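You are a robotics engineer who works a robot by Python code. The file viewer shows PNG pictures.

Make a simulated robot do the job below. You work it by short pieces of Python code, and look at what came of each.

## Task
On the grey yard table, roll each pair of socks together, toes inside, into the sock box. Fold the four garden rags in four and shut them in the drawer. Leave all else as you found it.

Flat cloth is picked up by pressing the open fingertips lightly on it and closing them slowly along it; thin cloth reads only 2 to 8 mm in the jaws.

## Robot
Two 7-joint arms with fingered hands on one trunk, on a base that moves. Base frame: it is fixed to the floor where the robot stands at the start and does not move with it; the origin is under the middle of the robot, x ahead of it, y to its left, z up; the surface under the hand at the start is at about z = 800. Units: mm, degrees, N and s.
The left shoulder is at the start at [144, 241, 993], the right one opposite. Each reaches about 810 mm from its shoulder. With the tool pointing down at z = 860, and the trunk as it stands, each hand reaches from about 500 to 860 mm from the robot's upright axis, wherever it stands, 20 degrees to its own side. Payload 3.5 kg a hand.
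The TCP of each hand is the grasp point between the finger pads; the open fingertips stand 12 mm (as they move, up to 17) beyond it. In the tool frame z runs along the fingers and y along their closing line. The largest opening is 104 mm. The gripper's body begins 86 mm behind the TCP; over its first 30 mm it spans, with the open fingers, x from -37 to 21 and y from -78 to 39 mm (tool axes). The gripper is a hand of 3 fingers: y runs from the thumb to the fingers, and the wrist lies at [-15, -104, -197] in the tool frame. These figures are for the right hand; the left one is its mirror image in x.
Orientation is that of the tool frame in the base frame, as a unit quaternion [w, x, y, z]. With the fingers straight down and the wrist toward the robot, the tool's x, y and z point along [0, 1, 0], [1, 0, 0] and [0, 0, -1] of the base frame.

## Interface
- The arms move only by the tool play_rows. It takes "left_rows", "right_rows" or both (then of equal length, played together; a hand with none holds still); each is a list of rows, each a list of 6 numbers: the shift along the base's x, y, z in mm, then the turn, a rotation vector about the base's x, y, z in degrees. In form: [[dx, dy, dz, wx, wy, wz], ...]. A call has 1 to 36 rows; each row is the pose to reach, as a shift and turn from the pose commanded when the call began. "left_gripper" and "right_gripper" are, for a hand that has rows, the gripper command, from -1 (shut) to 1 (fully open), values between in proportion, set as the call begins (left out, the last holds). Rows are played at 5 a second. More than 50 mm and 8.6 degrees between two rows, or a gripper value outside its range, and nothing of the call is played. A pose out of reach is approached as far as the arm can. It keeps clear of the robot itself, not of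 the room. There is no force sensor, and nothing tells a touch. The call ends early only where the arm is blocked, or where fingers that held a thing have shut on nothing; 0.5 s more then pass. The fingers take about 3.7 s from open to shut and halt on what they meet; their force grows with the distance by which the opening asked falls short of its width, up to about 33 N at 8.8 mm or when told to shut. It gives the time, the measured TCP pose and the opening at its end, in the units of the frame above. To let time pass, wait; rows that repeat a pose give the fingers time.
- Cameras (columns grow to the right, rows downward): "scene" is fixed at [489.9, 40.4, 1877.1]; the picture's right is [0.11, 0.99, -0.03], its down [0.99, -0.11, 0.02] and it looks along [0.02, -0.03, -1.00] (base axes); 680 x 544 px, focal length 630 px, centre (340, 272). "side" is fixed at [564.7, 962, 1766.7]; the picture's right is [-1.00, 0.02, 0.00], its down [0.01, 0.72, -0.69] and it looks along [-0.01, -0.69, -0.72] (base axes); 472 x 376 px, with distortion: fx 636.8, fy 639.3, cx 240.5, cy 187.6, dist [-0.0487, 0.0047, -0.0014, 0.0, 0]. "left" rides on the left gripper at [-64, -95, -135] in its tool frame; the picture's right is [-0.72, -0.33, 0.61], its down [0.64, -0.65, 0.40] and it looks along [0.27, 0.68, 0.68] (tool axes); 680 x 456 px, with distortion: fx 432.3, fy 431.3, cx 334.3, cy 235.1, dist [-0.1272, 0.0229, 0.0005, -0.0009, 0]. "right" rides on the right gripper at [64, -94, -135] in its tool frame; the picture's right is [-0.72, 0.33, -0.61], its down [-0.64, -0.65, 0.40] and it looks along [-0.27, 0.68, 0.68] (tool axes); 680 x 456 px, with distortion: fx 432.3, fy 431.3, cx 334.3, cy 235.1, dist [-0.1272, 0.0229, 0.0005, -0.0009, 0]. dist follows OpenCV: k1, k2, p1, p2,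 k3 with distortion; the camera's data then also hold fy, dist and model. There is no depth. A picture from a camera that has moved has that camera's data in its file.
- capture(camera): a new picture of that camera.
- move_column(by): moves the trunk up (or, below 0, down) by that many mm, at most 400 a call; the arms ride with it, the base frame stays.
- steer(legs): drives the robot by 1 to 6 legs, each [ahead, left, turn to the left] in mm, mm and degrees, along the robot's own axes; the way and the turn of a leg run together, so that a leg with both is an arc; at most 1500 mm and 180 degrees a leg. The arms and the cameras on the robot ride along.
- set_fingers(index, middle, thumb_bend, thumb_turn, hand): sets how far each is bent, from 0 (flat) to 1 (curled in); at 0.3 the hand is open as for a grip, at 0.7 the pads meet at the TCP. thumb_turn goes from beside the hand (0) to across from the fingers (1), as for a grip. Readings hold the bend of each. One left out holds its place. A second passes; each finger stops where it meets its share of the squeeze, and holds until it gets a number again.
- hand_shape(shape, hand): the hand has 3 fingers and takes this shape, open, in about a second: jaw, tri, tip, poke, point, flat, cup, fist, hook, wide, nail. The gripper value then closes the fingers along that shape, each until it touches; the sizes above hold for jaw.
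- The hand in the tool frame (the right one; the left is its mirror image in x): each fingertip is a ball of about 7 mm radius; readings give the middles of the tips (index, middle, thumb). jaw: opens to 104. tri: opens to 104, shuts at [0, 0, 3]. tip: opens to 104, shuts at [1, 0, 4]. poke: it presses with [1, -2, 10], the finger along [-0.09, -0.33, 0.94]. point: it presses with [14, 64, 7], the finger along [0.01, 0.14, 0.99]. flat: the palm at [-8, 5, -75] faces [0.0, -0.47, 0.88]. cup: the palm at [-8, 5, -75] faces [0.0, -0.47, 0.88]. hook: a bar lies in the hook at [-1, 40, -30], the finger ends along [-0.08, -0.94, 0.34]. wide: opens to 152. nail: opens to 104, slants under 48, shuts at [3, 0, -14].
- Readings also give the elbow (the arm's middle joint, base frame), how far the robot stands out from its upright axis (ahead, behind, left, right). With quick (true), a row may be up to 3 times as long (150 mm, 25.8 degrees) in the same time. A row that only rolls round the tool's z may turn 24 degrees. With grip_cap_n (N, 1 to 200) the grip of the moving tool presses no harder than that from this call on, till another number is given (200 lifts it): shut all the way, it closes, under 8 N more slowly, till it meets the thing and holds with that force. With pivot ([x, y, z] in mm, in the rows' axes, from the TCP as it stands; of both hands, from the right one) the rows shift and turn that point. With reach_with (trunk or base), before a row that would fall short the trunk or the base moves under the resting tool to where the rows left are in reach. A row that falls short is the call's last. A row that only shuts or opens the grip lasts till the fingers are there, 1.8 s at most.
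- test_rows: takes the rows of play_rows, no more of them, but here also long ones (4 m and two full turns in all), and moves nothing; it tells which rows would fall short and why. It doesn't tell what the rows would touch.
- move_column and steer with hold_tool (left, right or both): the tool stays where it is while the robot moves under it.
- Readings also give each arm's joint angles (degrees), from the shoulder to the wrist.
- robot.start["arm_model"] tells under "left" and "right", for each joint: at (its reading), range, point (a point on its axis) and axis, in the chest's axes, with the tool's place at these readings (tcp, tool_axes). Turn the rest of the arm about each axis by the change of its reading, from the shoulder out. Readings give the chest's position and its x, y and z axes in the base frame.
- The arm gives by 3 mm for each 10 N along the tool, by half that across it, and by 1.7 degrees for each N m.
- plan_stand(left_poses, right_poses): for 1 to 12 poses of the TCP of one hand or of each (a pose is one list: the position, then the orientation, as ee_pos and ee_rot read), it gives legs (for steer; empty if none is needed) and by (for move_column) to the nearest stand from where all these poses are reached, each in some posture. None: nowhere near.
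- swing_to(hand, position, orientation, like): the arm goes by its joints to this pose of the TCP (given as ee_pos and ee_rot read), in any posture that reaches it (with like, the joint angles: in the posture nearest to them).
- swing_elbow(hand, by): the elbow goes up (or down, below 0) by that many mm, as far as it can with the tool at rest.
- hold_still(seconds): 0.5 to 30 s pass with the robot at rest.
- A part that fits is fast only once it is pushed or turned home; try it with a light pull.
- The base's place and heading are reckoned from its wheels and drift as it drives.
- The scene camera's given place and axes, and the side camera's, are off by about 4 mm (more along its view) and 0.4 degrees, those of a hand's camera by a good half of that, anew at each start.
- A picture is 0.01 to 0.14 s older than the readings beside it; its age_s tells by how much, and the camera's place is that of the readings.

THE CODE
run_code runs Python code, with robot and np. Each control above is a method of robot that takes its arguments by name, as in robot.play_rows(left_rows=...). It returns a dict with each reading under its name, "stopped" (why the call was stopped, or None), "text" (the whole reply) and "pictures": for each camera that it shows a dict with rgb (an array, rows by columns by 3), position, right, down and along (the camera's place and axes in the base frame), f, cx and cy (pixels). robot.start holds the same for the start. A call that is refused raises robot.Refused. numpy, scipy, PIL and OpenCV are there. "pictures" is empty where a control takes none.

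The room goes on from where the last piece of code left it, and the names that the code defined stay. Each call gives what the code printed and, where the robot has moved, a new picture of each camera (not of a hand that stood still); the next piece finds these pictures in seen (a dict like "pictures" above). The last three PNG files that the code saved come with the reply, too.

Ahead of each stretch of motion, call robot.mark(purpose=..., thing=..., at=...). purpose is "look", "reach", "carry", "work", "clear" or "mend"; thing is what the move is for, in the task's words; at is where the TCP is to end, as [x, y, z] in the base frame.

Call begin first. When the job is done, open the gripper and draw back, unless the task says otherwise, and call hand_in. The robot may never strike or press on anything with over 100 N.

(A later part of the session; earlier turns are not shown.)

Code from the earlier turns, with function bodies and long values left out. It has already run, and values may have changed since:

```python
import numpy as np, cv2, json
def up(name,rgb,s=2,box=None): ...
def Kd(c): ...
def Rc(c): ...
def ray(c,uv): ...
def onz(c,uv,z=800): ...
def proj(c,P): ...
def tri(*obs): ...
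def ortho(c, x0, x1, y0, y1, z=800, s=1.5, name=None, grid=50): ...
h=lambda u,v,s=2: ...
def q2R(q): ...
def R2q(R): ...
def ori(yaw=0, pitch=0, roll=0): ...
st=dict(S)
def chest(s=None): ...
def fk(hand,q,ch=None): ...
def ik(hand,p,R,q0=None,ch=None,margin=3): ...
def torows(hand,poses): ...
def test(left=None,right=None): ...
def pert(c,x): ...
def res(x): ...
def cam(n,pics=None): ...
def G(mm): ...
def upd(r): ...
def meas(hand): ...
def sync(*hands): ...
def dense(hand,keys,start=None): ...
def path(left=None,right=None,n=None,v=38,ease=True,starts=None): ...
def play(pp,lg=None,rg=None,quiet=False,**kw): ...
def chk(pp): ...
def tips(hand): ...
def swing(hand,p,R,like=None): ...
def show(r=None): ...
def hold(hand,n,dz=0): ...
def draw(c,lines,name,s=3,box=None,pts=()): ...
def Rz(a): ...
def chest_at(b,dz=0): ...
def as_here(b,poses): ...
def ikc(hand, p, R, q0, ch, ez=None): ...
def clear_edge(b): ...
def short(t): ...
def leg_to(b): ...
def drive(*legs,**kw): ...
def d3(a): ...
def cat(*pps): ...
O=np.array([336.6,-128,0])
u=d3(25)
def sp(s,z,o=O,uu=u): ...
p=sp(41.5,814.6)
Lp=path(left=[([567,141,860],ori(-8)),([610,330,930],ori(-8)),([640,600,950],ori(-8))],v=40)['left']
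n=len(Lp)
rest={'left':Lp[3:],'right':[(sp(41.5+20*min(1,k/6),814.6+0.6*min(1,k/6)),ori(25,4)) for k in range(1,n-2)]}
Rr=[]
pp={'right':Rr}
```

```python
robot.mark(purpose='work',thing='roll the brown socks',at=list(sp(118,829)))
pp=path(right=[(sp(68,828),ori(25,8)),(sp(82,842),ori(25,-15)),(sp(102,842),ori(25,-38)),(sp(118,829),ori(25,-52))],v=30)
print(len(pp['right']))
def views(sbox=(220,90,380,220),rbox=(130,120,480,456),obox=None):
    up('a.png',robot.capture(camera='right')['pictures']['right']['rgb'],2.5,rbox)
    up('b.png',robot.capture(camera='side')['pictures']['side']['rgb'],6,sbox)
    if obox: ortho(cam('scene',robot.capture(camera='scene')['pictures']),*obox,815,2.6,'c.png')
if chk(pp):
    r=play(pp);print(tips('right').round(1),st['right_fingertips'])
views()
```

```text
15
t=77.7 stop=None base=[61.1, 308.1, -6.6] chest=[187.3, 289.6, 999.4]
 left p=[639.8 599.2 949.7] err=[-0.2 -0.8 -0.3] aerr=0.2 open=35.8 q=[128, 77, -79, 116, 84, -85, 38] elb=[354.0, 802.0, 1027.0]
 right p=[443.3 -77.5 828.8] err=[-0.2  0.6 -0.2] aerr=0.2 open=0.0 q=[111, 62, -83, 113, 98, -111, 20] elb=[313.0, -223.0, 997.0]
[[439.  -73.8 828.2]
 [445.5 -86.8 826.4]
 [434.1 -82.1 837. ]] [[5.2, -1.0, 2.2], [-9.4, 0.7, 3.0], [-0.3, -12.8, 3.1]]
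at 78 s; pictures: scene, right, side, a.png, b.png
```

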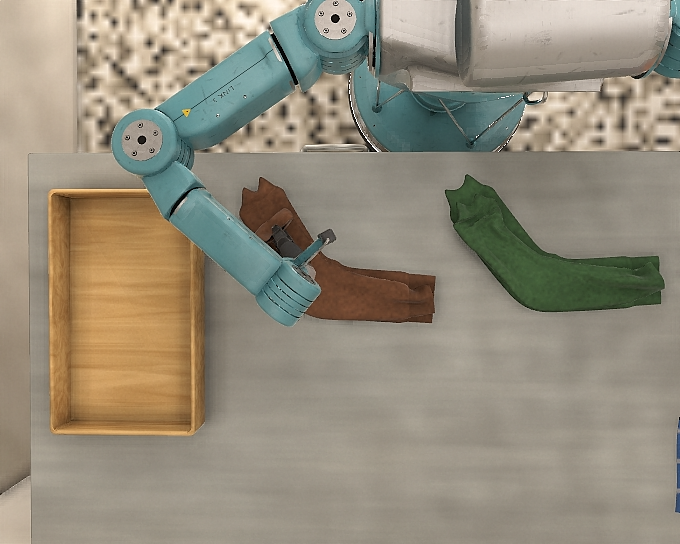

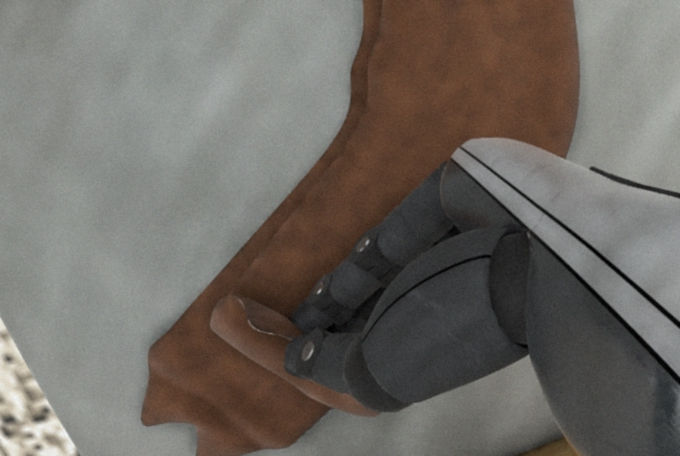

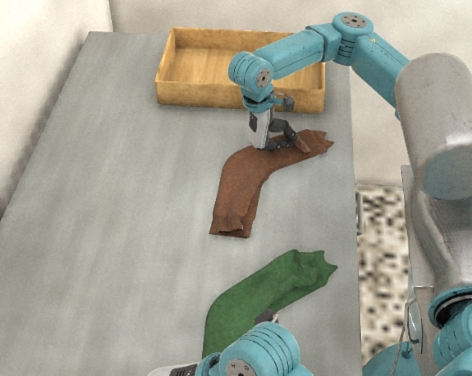

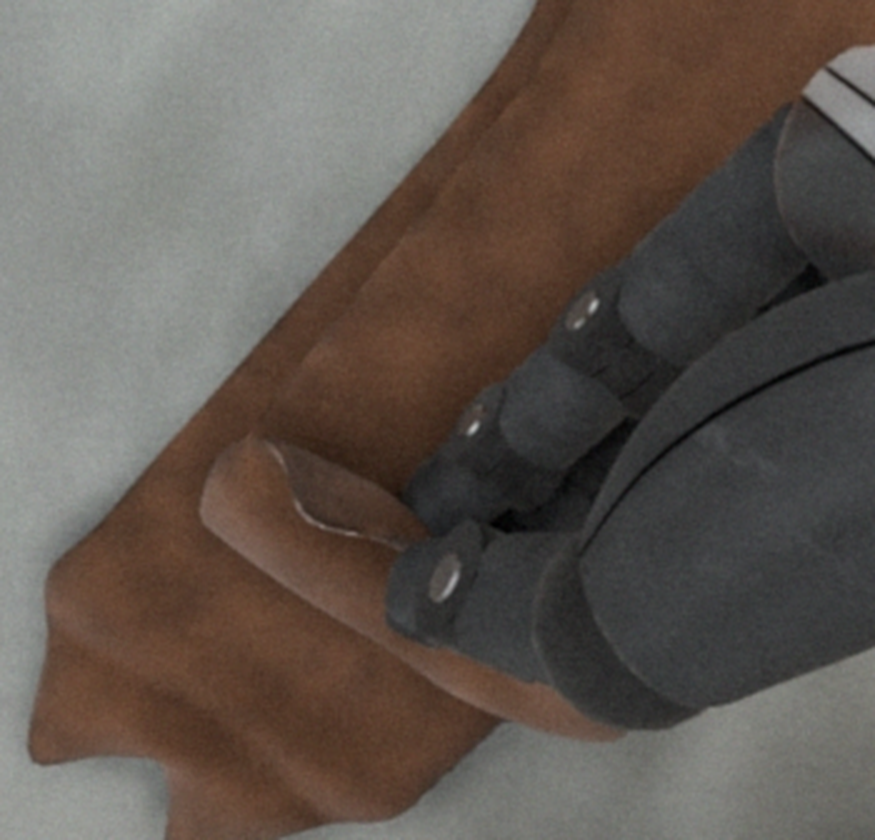

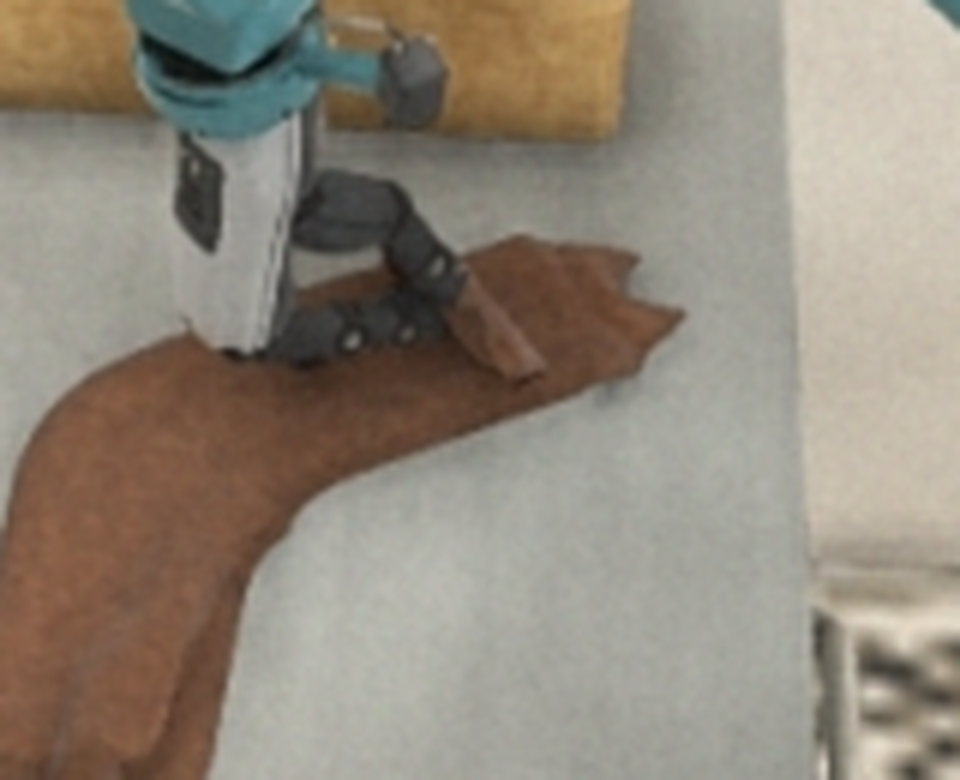

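```python
pp=path(right=[(sp(128,828),ori(25,-52))],n=2,ease=False)
r=play(pp)
robot.mark(purpose='mend',thing='toe of the lower brown sock',at=list(sp(45,813)))
Rr=[(sp(128,832),ori(25,-52)),(sp(130,837),ori(25,-52)),(sp(136,842),ori(25,-52)),(sp(148,850),ori(25,-50))]
pp=cat({'right':Rr},path(right=[(sp(150,870),ori(25,-40)),(sp(100,880),ori(25,-18)),(sp(50,850),ori(25,0))],starts={'right':Rr[-1]},v=36))
if chk(pp): r=play(pp,rg=36)
views(obox=(300,620,-200,200))
```

```text
t=78.6 stop=None base=[61.2, 308.1, -6.6] chest=[187.3, 289.5, 999.7]
 left p=[639.9 599.2 950.2] err=[-0.1 -0.8  0.2] aerr=0.1 open=35.8 q=[128, 77, -79, 116, 84, -85, 38] elb=[354.0, 802.0, 1028.0]
 right p=[453.1 -73.5 827.6] err=[ 0.5  0.4 -0.4] aerr=0.2 open=0.0 q=[114, 61, -87, 111, 99, -109, 20] elb=[321.0, -219.0, 1005.0]
t=82.5 stop=None base=[61.2, 308.1, -6.6] chest=[187.1, 289.6, 1000.0]
 left p=[639.8 599.2 950.3] err=[-0.2 -0.8  0.3] aerr=0.1 open=35.8 q=[128, 77, -79, 116, 84, -85, 38] elb=[354.0, 802.0, 1028.0]
 right p=[ 381.9 -107.3  849.5] err=[-0.  -0.4 -0.5] aerr=0.4 open=35.3 q=[126, 119, -86, 141, 104, -70, -8] elb=[30.0, -214.0, 962.0]
at 83 s; pictures: scene, right, side, a.png, b.png, c.png
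```

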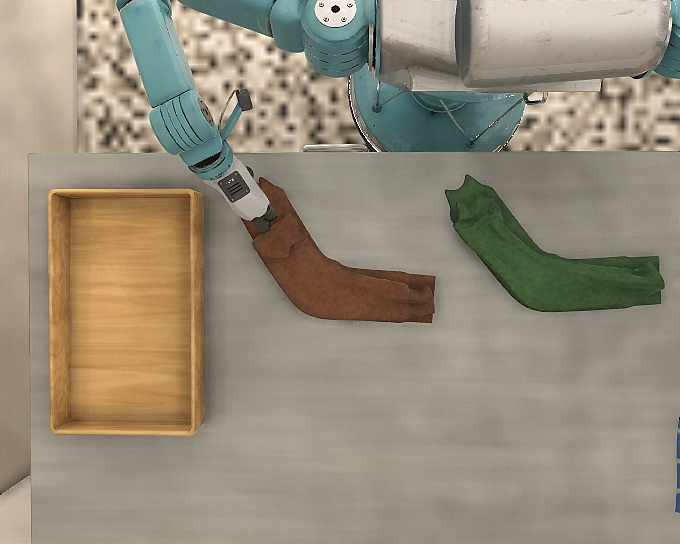

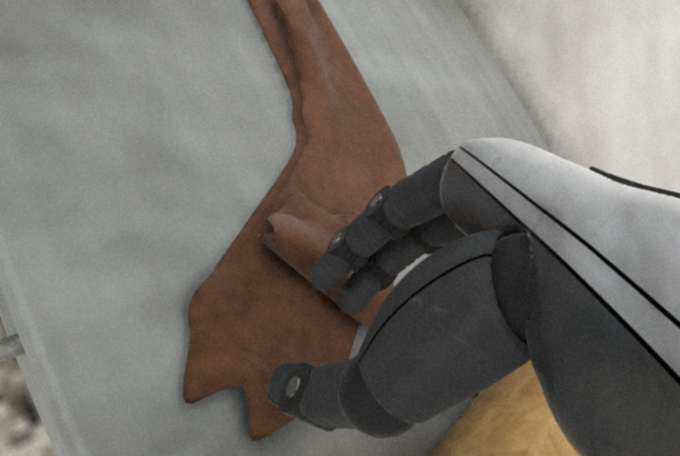

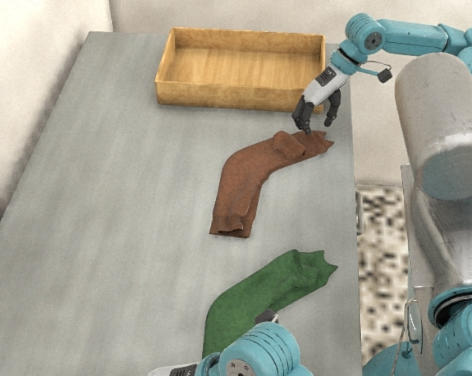

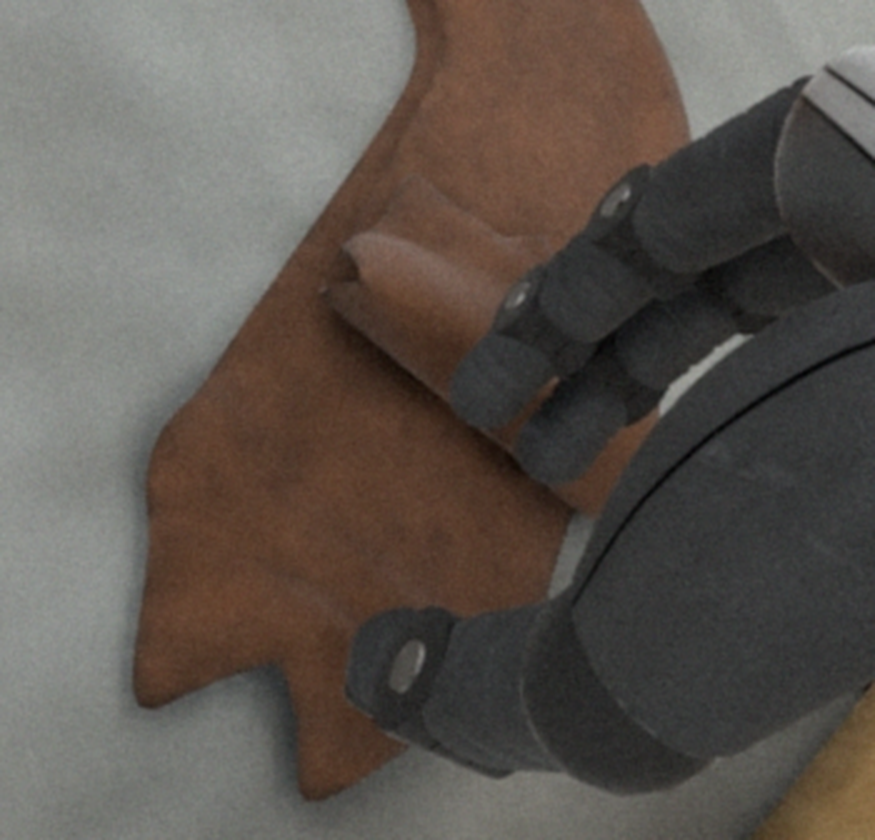

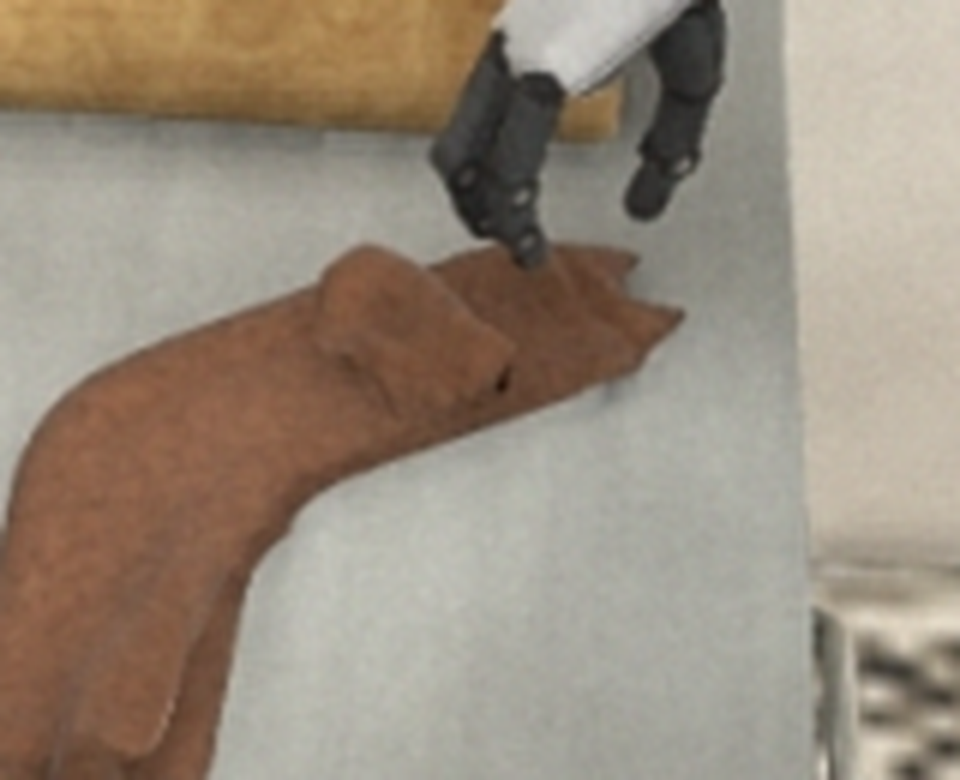

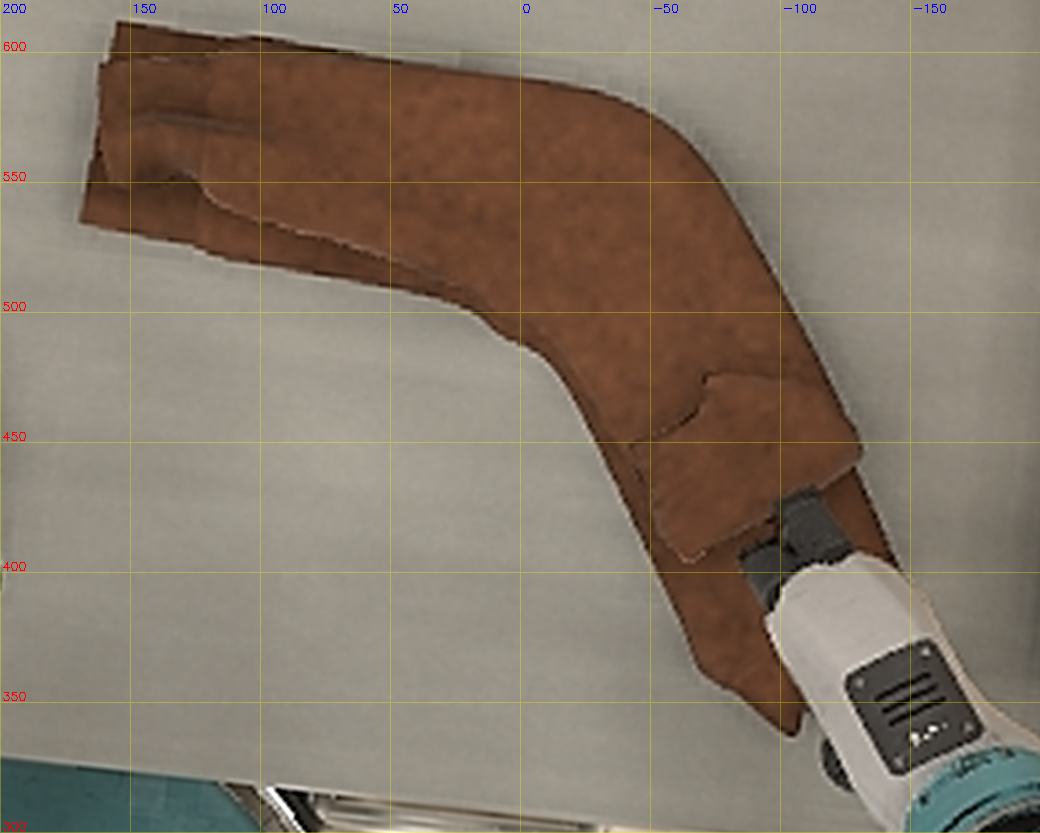

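```python
c=robot.capture(camera='right')['pictures']['right']
def sl(p,o=O,uu=u): d=np.array(p)-o;return np.array([d@uu,d[0]*-uu[1]+d[1]*uu[0],p[2]]).round(1)
for uv in[(188,402),(255,440),(240,386),(190,298)]: print(sl(onz(c,uv,803)))
robot.mark(purpose='reach',thing='toe of the lower brown sock',at=list(sp(46,813)))
pp=path(right=[(sp(46,830),ori(25,0)),(sp(46,812.5),ori(25,0))],n=5)
if chk(pp): r=play(pp,rg=28);print([sl(t) for t in tips('right')])
views()
```

```text
[  7.4  17.1 803. ]
[  9.2 -17.6 803. ]
[2.58e+01 2.00e-01 8.03e+02]
[ 46.   41.1 803. ]
t=83.9 stop=None base=[61.2, 308.1, -6.6] chest=[185.1, 290.0, 1003.8]
 left p=[639.6 599.5 950.5] err=[-0.4 -0.5  0.5] aerr=0.1 open=35.8 q=[128, 77, -79, 116, 83, -84, 38] elb=[353.0, 802.0, 1031.0]
 right p=[ 378.1 -108.4  813.2] err=[-0.2  0.2  0.7] aerr=0.5 open=26.9 q=[126, 122, -96, 142, 98, -64, -12] elb=[17.0, -205.0, 957.0]
[array([ 65.5,   6. , 808.9]), array([ 67. , -10.4, 810.2]), array([ 23.4,   0. , 809.7])]
at 84 s; pictures: scene, right, side, a.png, b.png
```

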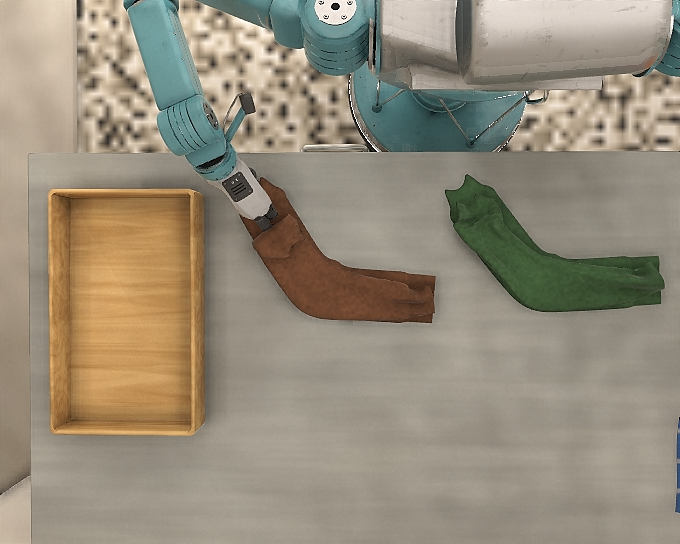

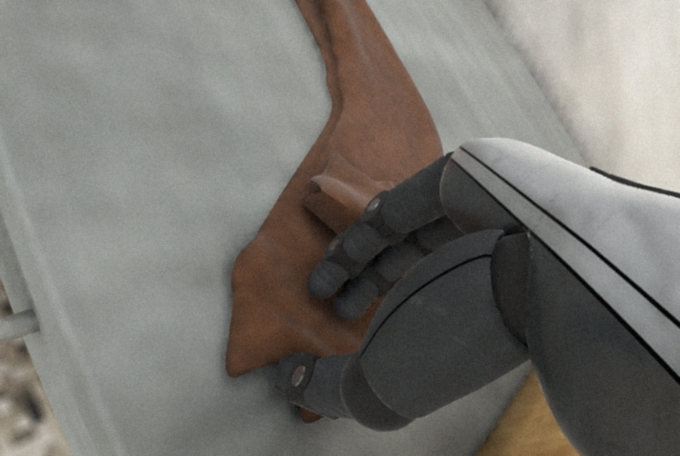

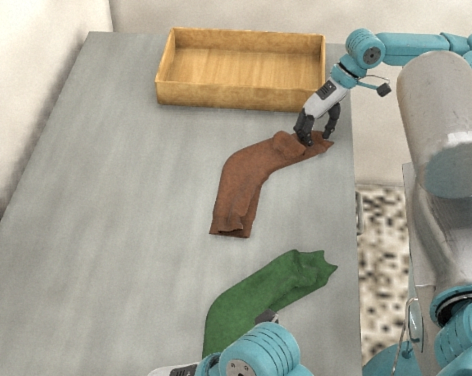

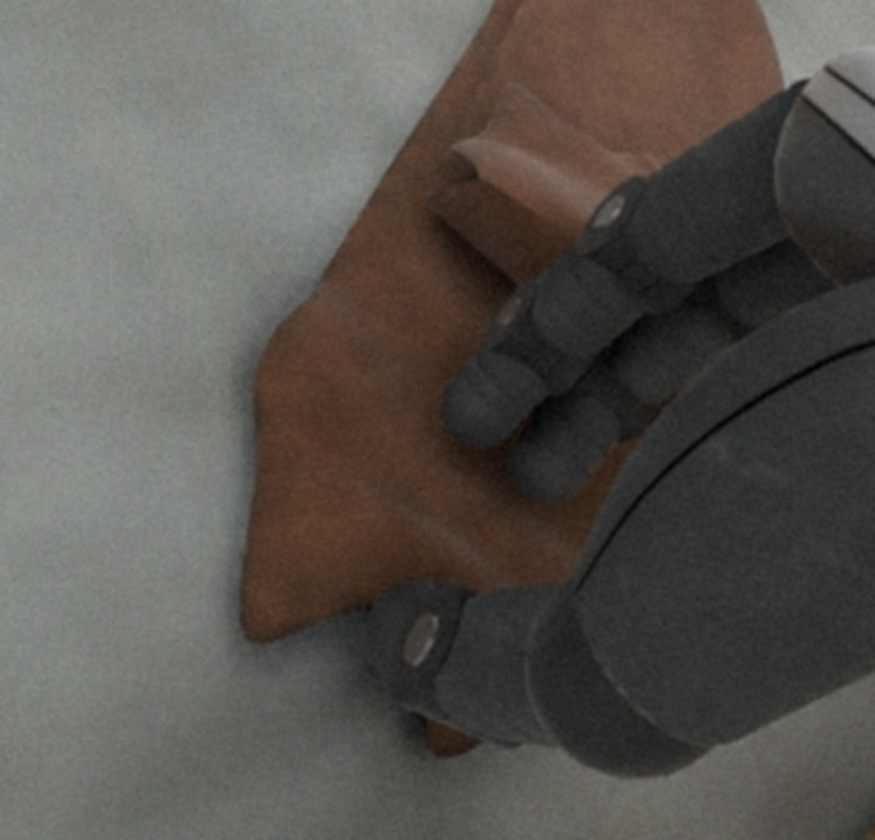

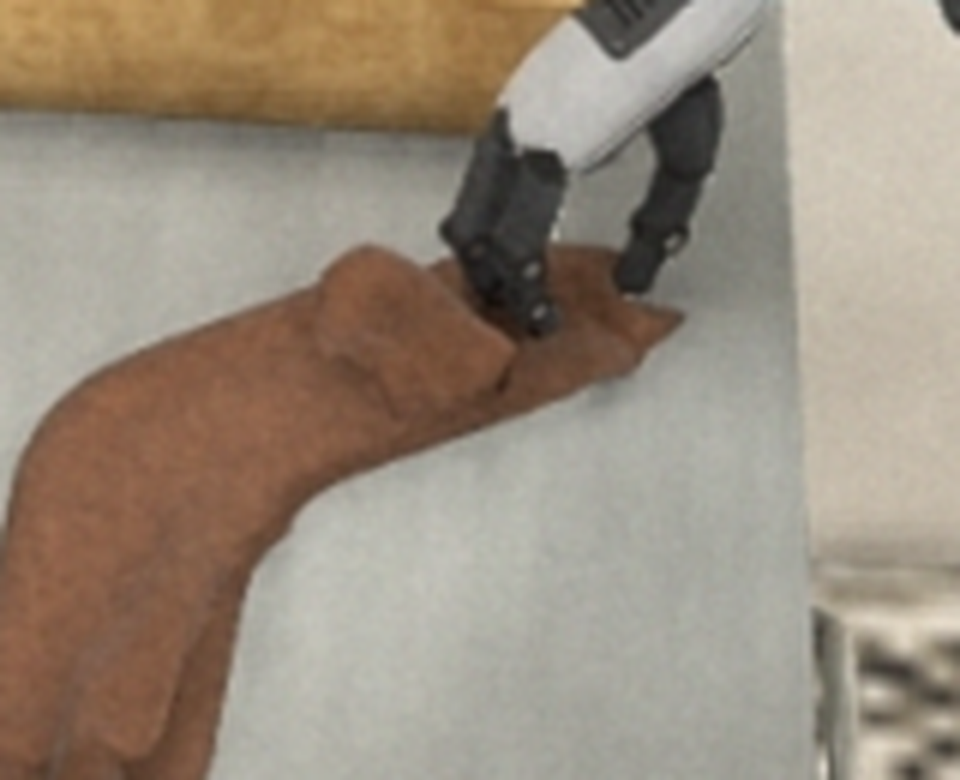

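```python
Rr=[(sp(46+10*min(1,k/5),811.2),ori(25,1)) for k in range(1,8)]
r=play({'right':Rr},rg=0);print([sl(t) for t in tips('right')])
robot.mark(purpose='work',thing='roll the brown socks',at=list(sp(128,838)))
pp=path(right=[(sp(59,828),ori(25,0)),(sp(72,846),ori(25,-8))],n=5)
r=play(pp)
views()
```

```text
t=85.7 stop=None base=[61.2, 308.1, -6.6] chest=[185.2, 290.1, 1003.7]
 left p=[639.7 599.5 950.2] err=[-0.3 -0.5  0.2] aerr=0.1 open=35.8 q=[128, 77, -79, 116, 83, -84, 38] elb=[353.0, 802.0, 1031.0]
 right p=[ 387.3 -104.3  813.5] err=[-0.1  0.   2.3] aerr=0.4 open=0.0 q=[126, 120, -97, 142, 96, -63, -10] elb=[24.0, -210.0, 959.0]
[array([ 58. ,   7.2, 808.8]), array([ 58.9, -11.3, 809.5]), array([4.640e+01, 5.000e-01, 8.092e+02])]
t=87.4 stop=None base=[61.2, 308.1, -6.6] chest=[186.5, 289.6, 1001.1]
 left p=[639.8 599.2 950.5] err=[-0.2 -0.8  0.5] aerr=0.1 open=35.8 q=[128, 77, -79, 116, 84, -85, 38] elb=[354.0, 802.0, 1029.0]
 right p=[401.8 -98.4 846.2] err=[-0.1 -0.8  0.2] aerr=0.2 open=0.0 q=[126, 107, -87, 139, 100, -76, 2] elb=[87.0, -240.0, 980.0]
at 87 s; pictures: scene, right, side, a.png, b.png
```

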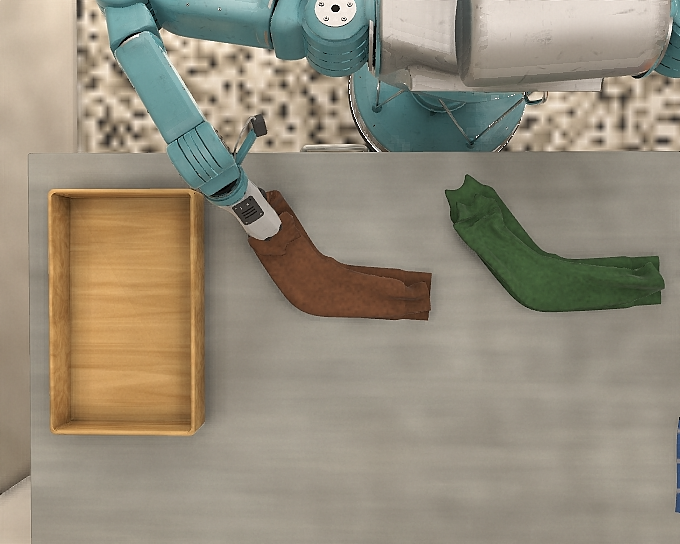

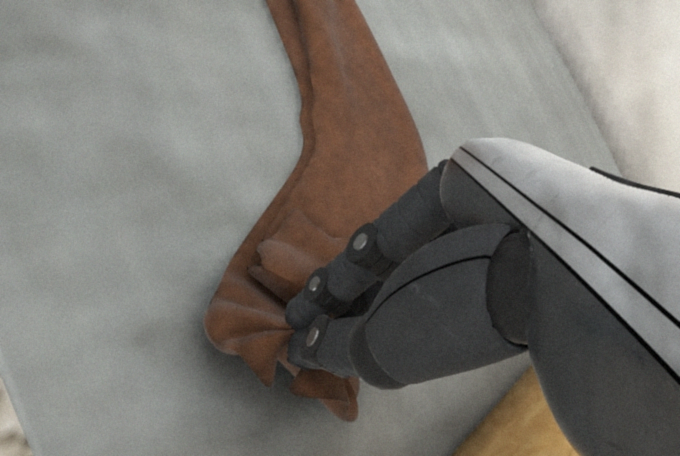

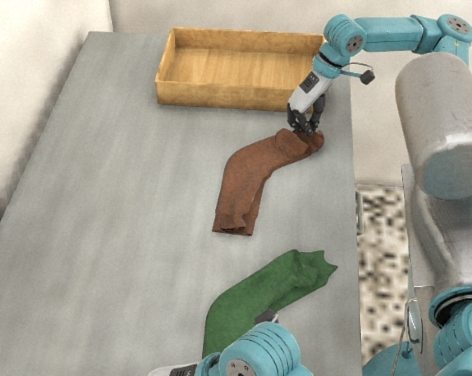

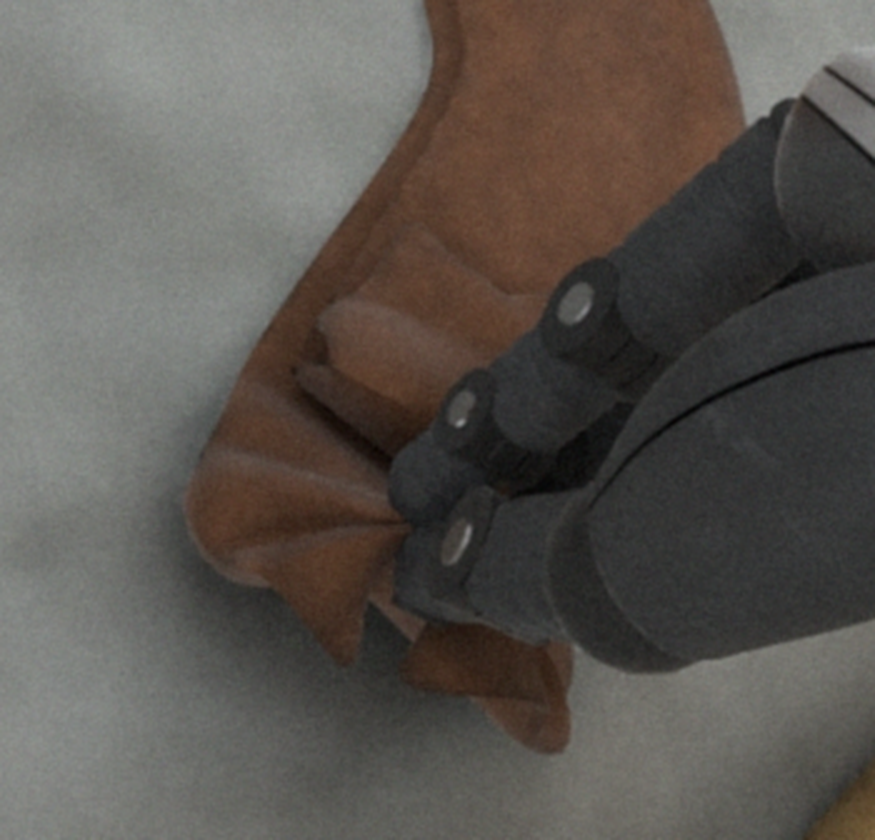

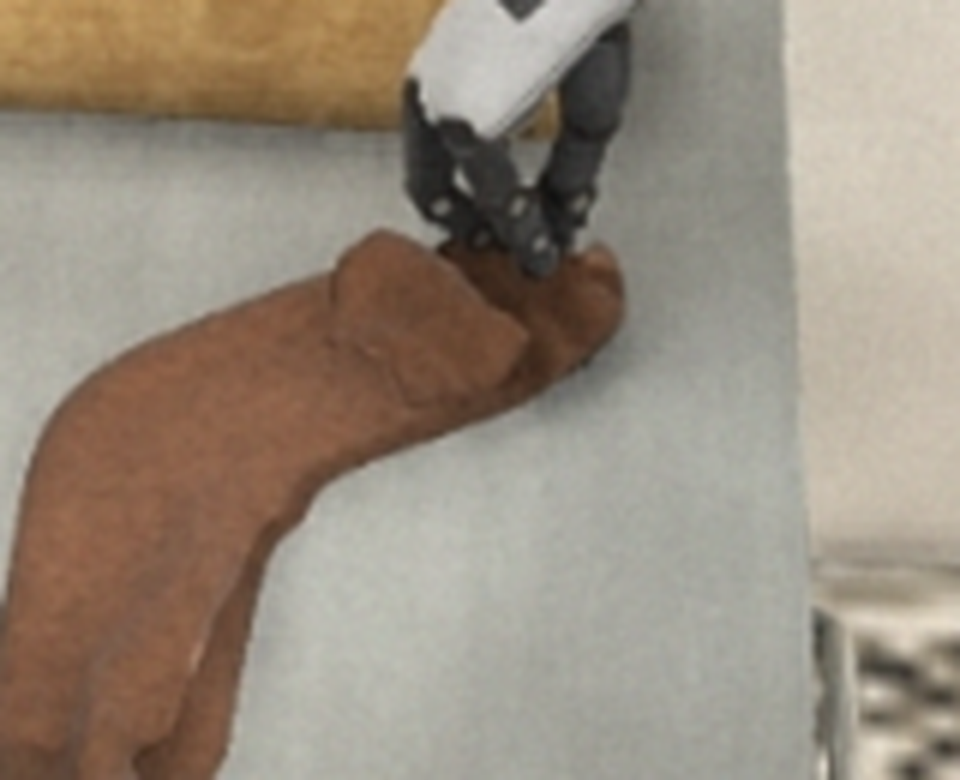

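```python
pp=path(right=[(sp(92,853),ori(25,-25)),(sp(115,848),ori(25,-42)),(sp(134,834),ori(25,-52))],v=28)
if chk(pp): r=play(pp)
views(obox=(300,620,-200,200))
```

```text
t=90.3 stop=None base=[61.2, 308.1, -6.6] chest=[186.6, 289.6, 1001.1]
 left p=[639.8 599.2 950.3] err=[-0.2 -0.8  0.3] aerr=0.1 open=35.8 q=[128, 77, -79, 116, 84, -85, 38] elb=[354.0, 802.0, 1029.0]
 right p=[457.6 -71.6 833.9] err=[-0.4 -0.2 -0.1] aerr=0.1 open=0.0 q=[118, 60, -91, 109, 100, -108, 19] elb=[324.0, -216.0, 1017.0]
at 93 s; pictures: scene, right, side, a.png, b.png, c.png
```

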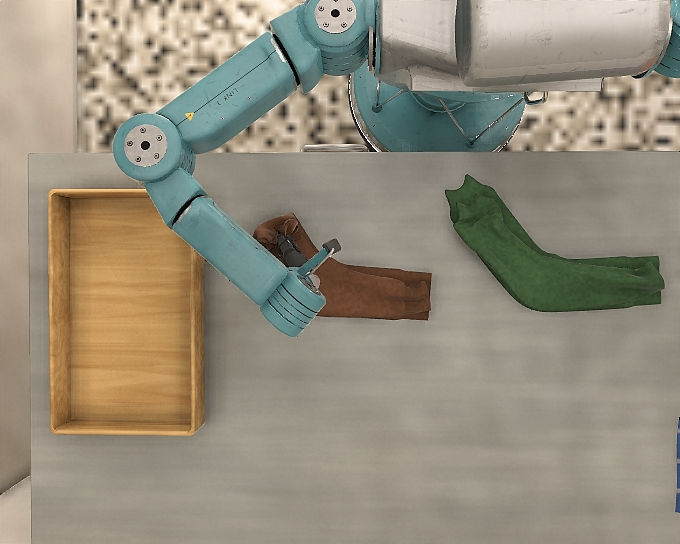

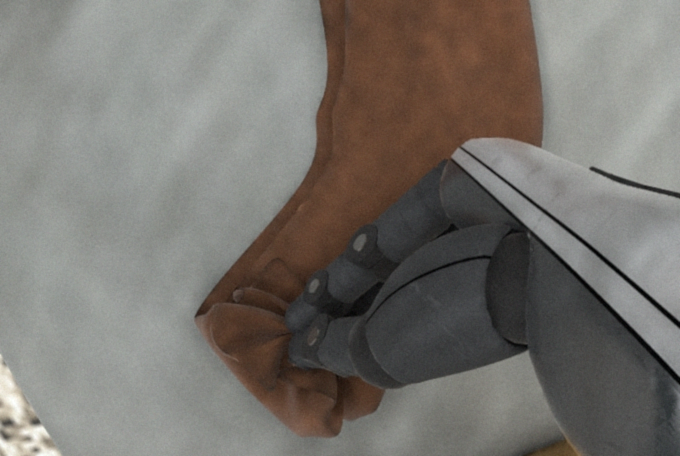

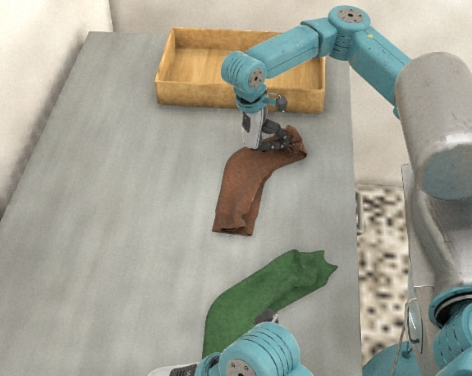

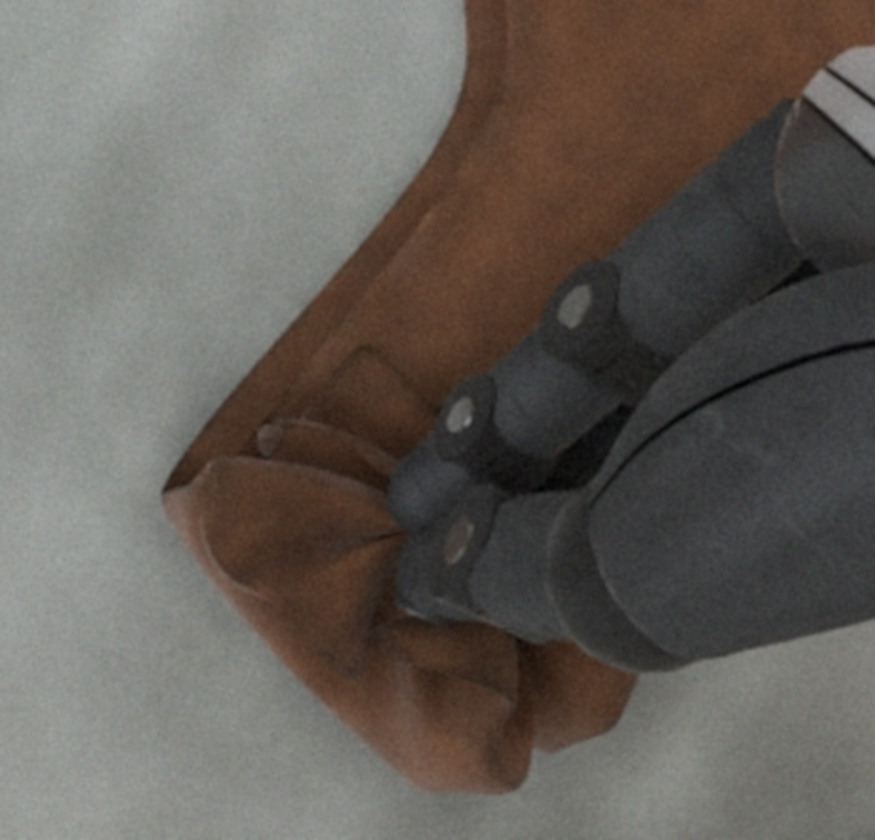

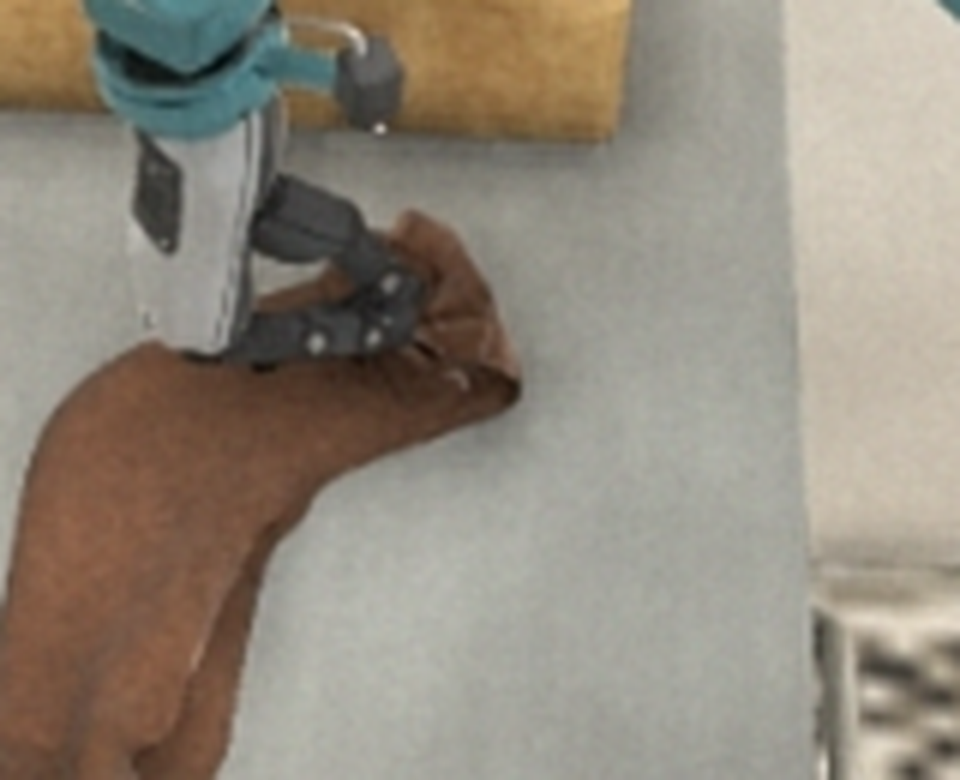

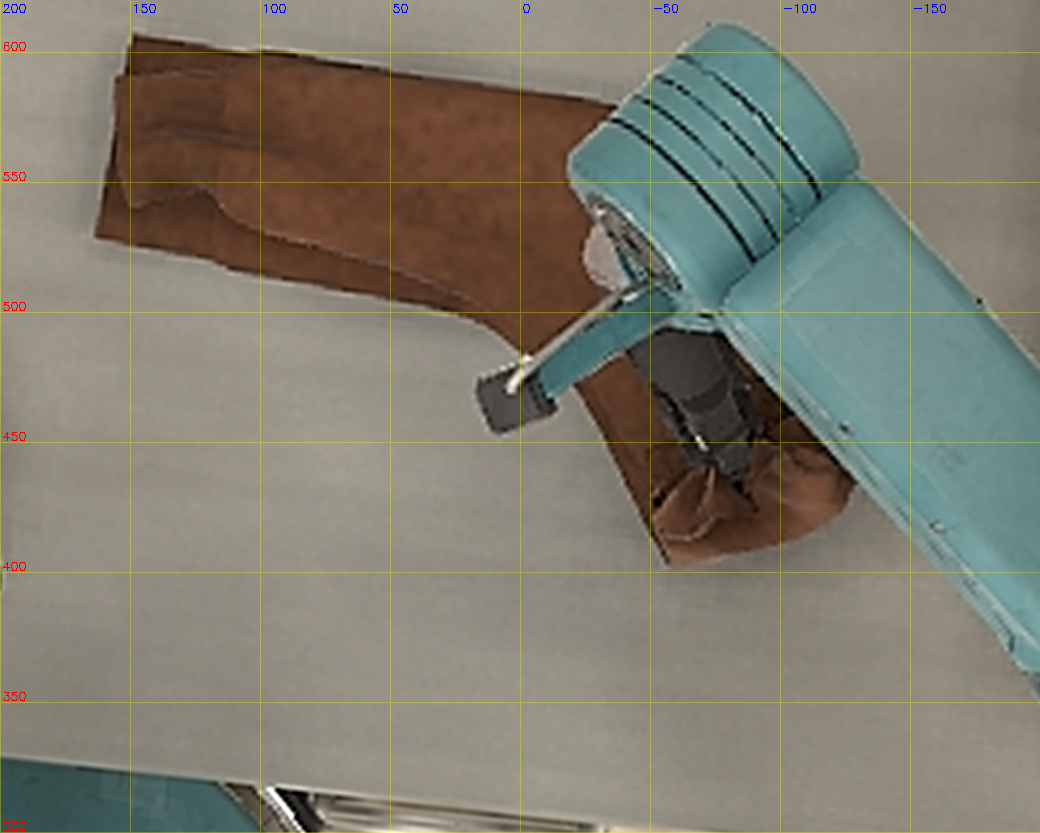

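```python
r=play(path(right=[(sp(146,831),ori(25,-52))],n=2,ease=False),quiet=True)
Rr=[(sp(146,835),ori(25,-52)),(sp(147,839),ori(25,-52)),(sp(152,844),ori(25,-52)),(sp(164,852),ori(25,-50))]
pp=cat({'right':Rr},path(right=[(sp(168,875),ori(25,-40)),(sp(140,890),ori(25,-15)),(sp(115,875),ori(25,10))],starts={'right':Rr[-1]},v=36))
if chk(pp): r=play(pp,rg=56)
views(obox=(300,620,-200,200))
```

```text
t=102.0 stop=None base=[61.2, 308.1, -6.6] chest=[187.1, 289.6, 999.7]
 left p=[639.7 599.3 950.4] err=[-0.3 -0.7  0.4] aerr=0.1 open=35.8 q=[128, 77, -79, 116, 84, -85, 38] elb=[354.0, 802.0, 1028.0]
 right p=[440.8 -79.  875.4] err=[-0.   0.4  0.4] aerr=0.2 open=54.9 q=[126, 111, -87, 140, 101, -58, -2] elb=[67.0, -232.0, 973.0]
at 102 s; pictures: scene, right, side, a.png, b.png, c.png
```

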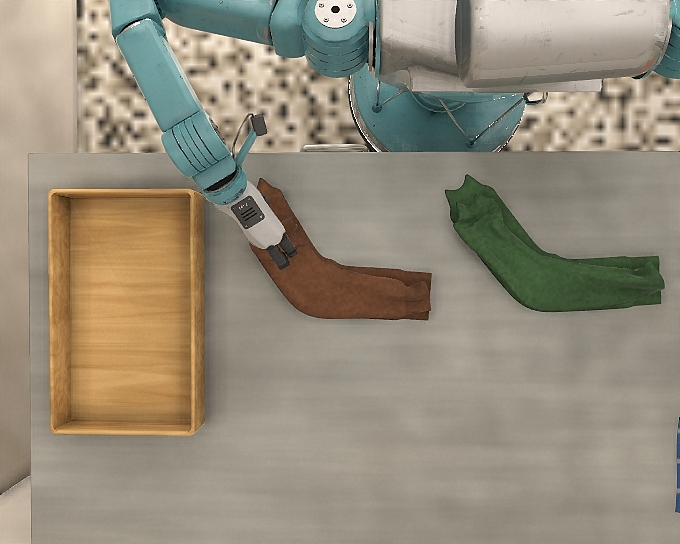

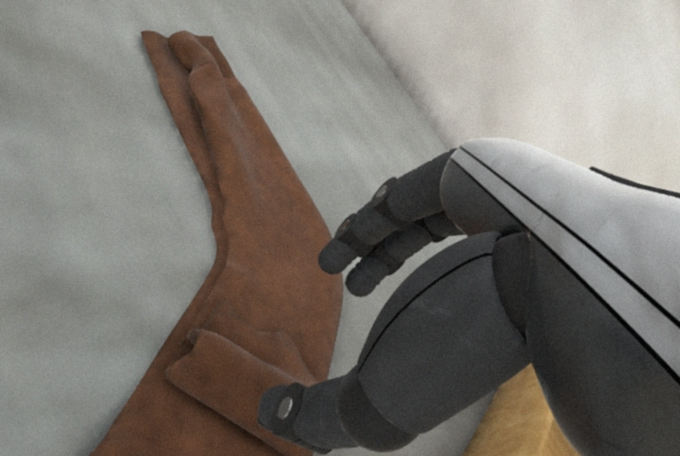

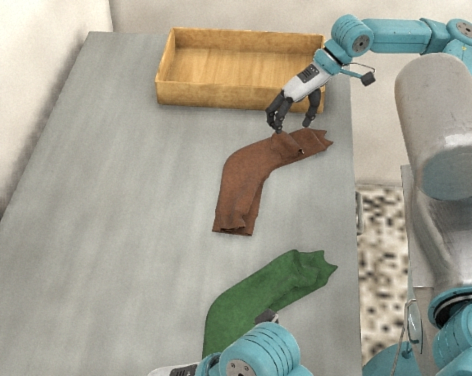

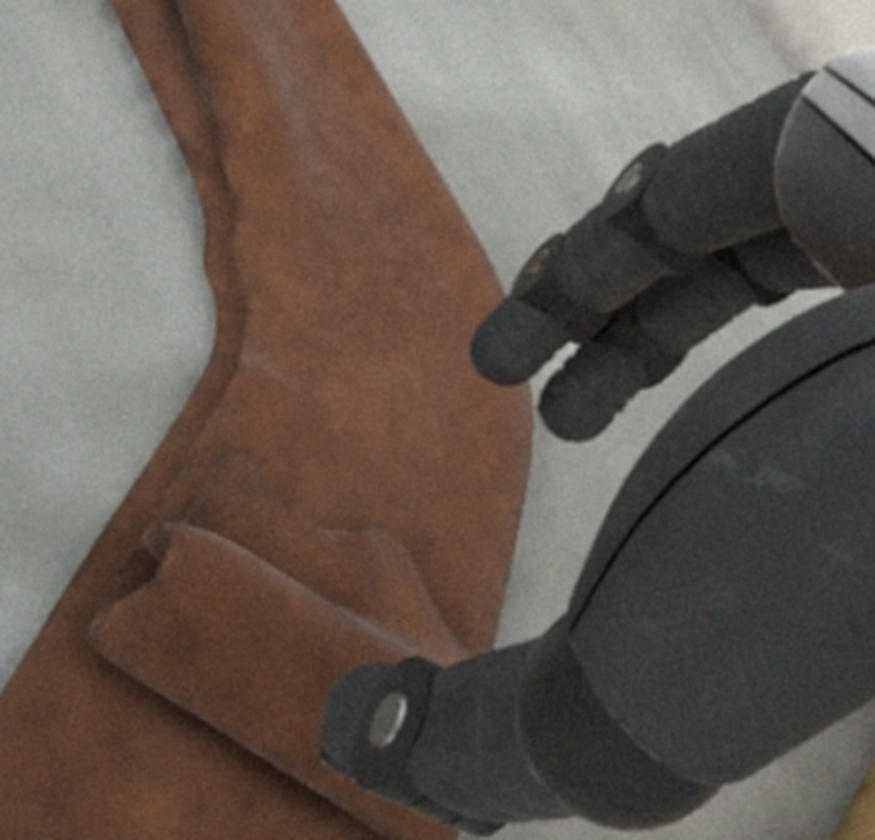

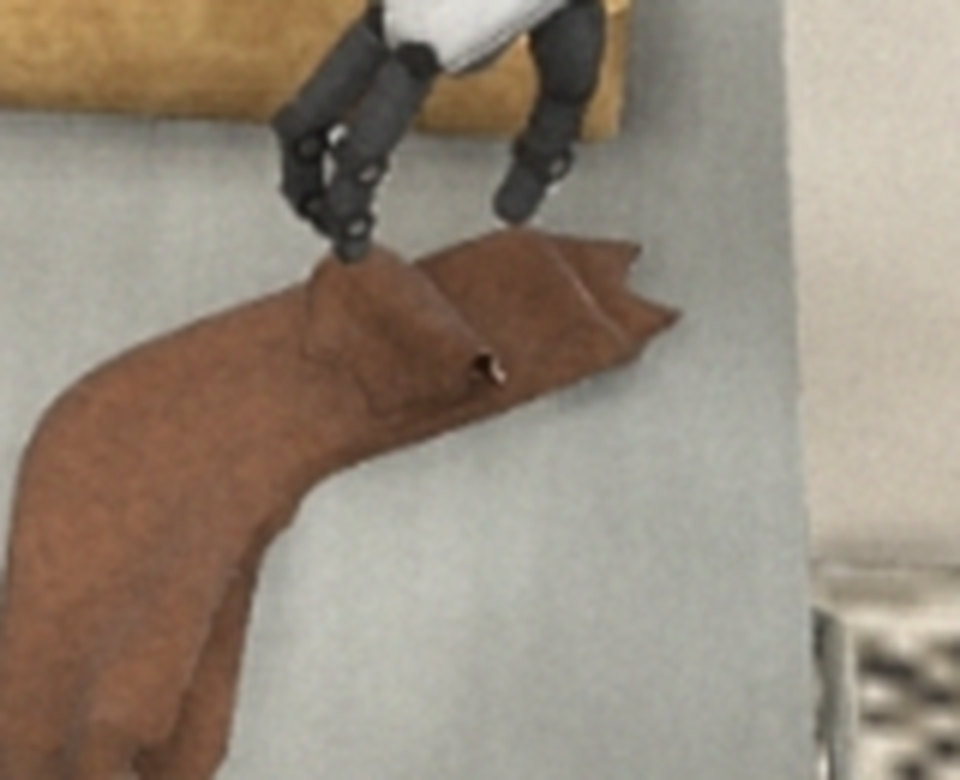

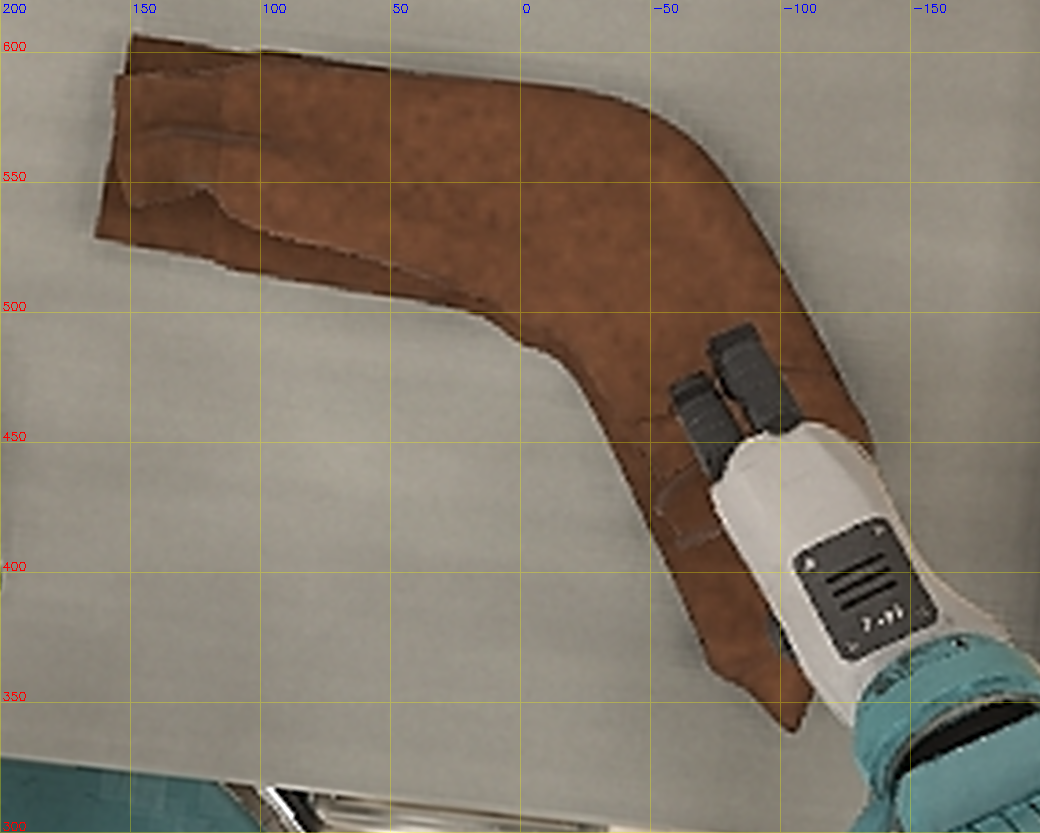

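```python
cs=cam('side',robot.capture(camera='side')['pictures'])
for uv in[(640,245),(680,314),(625,285)]: print(sl(onz(cs,((uv[0]+.5)/6-.5+220,(uv[1]+.5)/6-.5+90),803)))
robot.mark(purpose='mend',thing='toe of the lower brown sock',at=list(sp(46,812)))
pp=path(right=[(sp(62,862),ori(25,4)),(sp(46,826),ori(25,0))],v=24)
if chk(pp): r=play(pp,rg=24)
views()
c=robot.capture(camera='right')['pictures']['right']
```

```text
[  2.  -24.3 803. ]
[  8.9  16.2 803. ]
[ 19.2  -6.9 803. ]
t=103.6 stop=None base=[61.2, 308.1, -6.6] chest=[187.2, 289.6, 999.7]
 left p=[639.8 599.3 950.3] err=[-0.2 -0.7  0.3] aerr=0.1 open=35.8 q=[128, 77, -79, 116, 84, -85, 38] elb=[354.0, 802.0, 1028.0]
 right p=[ 378.1 -107.8  826.9] err=[-0.2  0.8  0.9] aerr=0.2 open=24.1 q=[123, 121, -90, 142, 102, -66, -11] elb=[20.0, -208.0, 964.0]
at 104 s; pictures: scene, right, side, a.png, b.png
```

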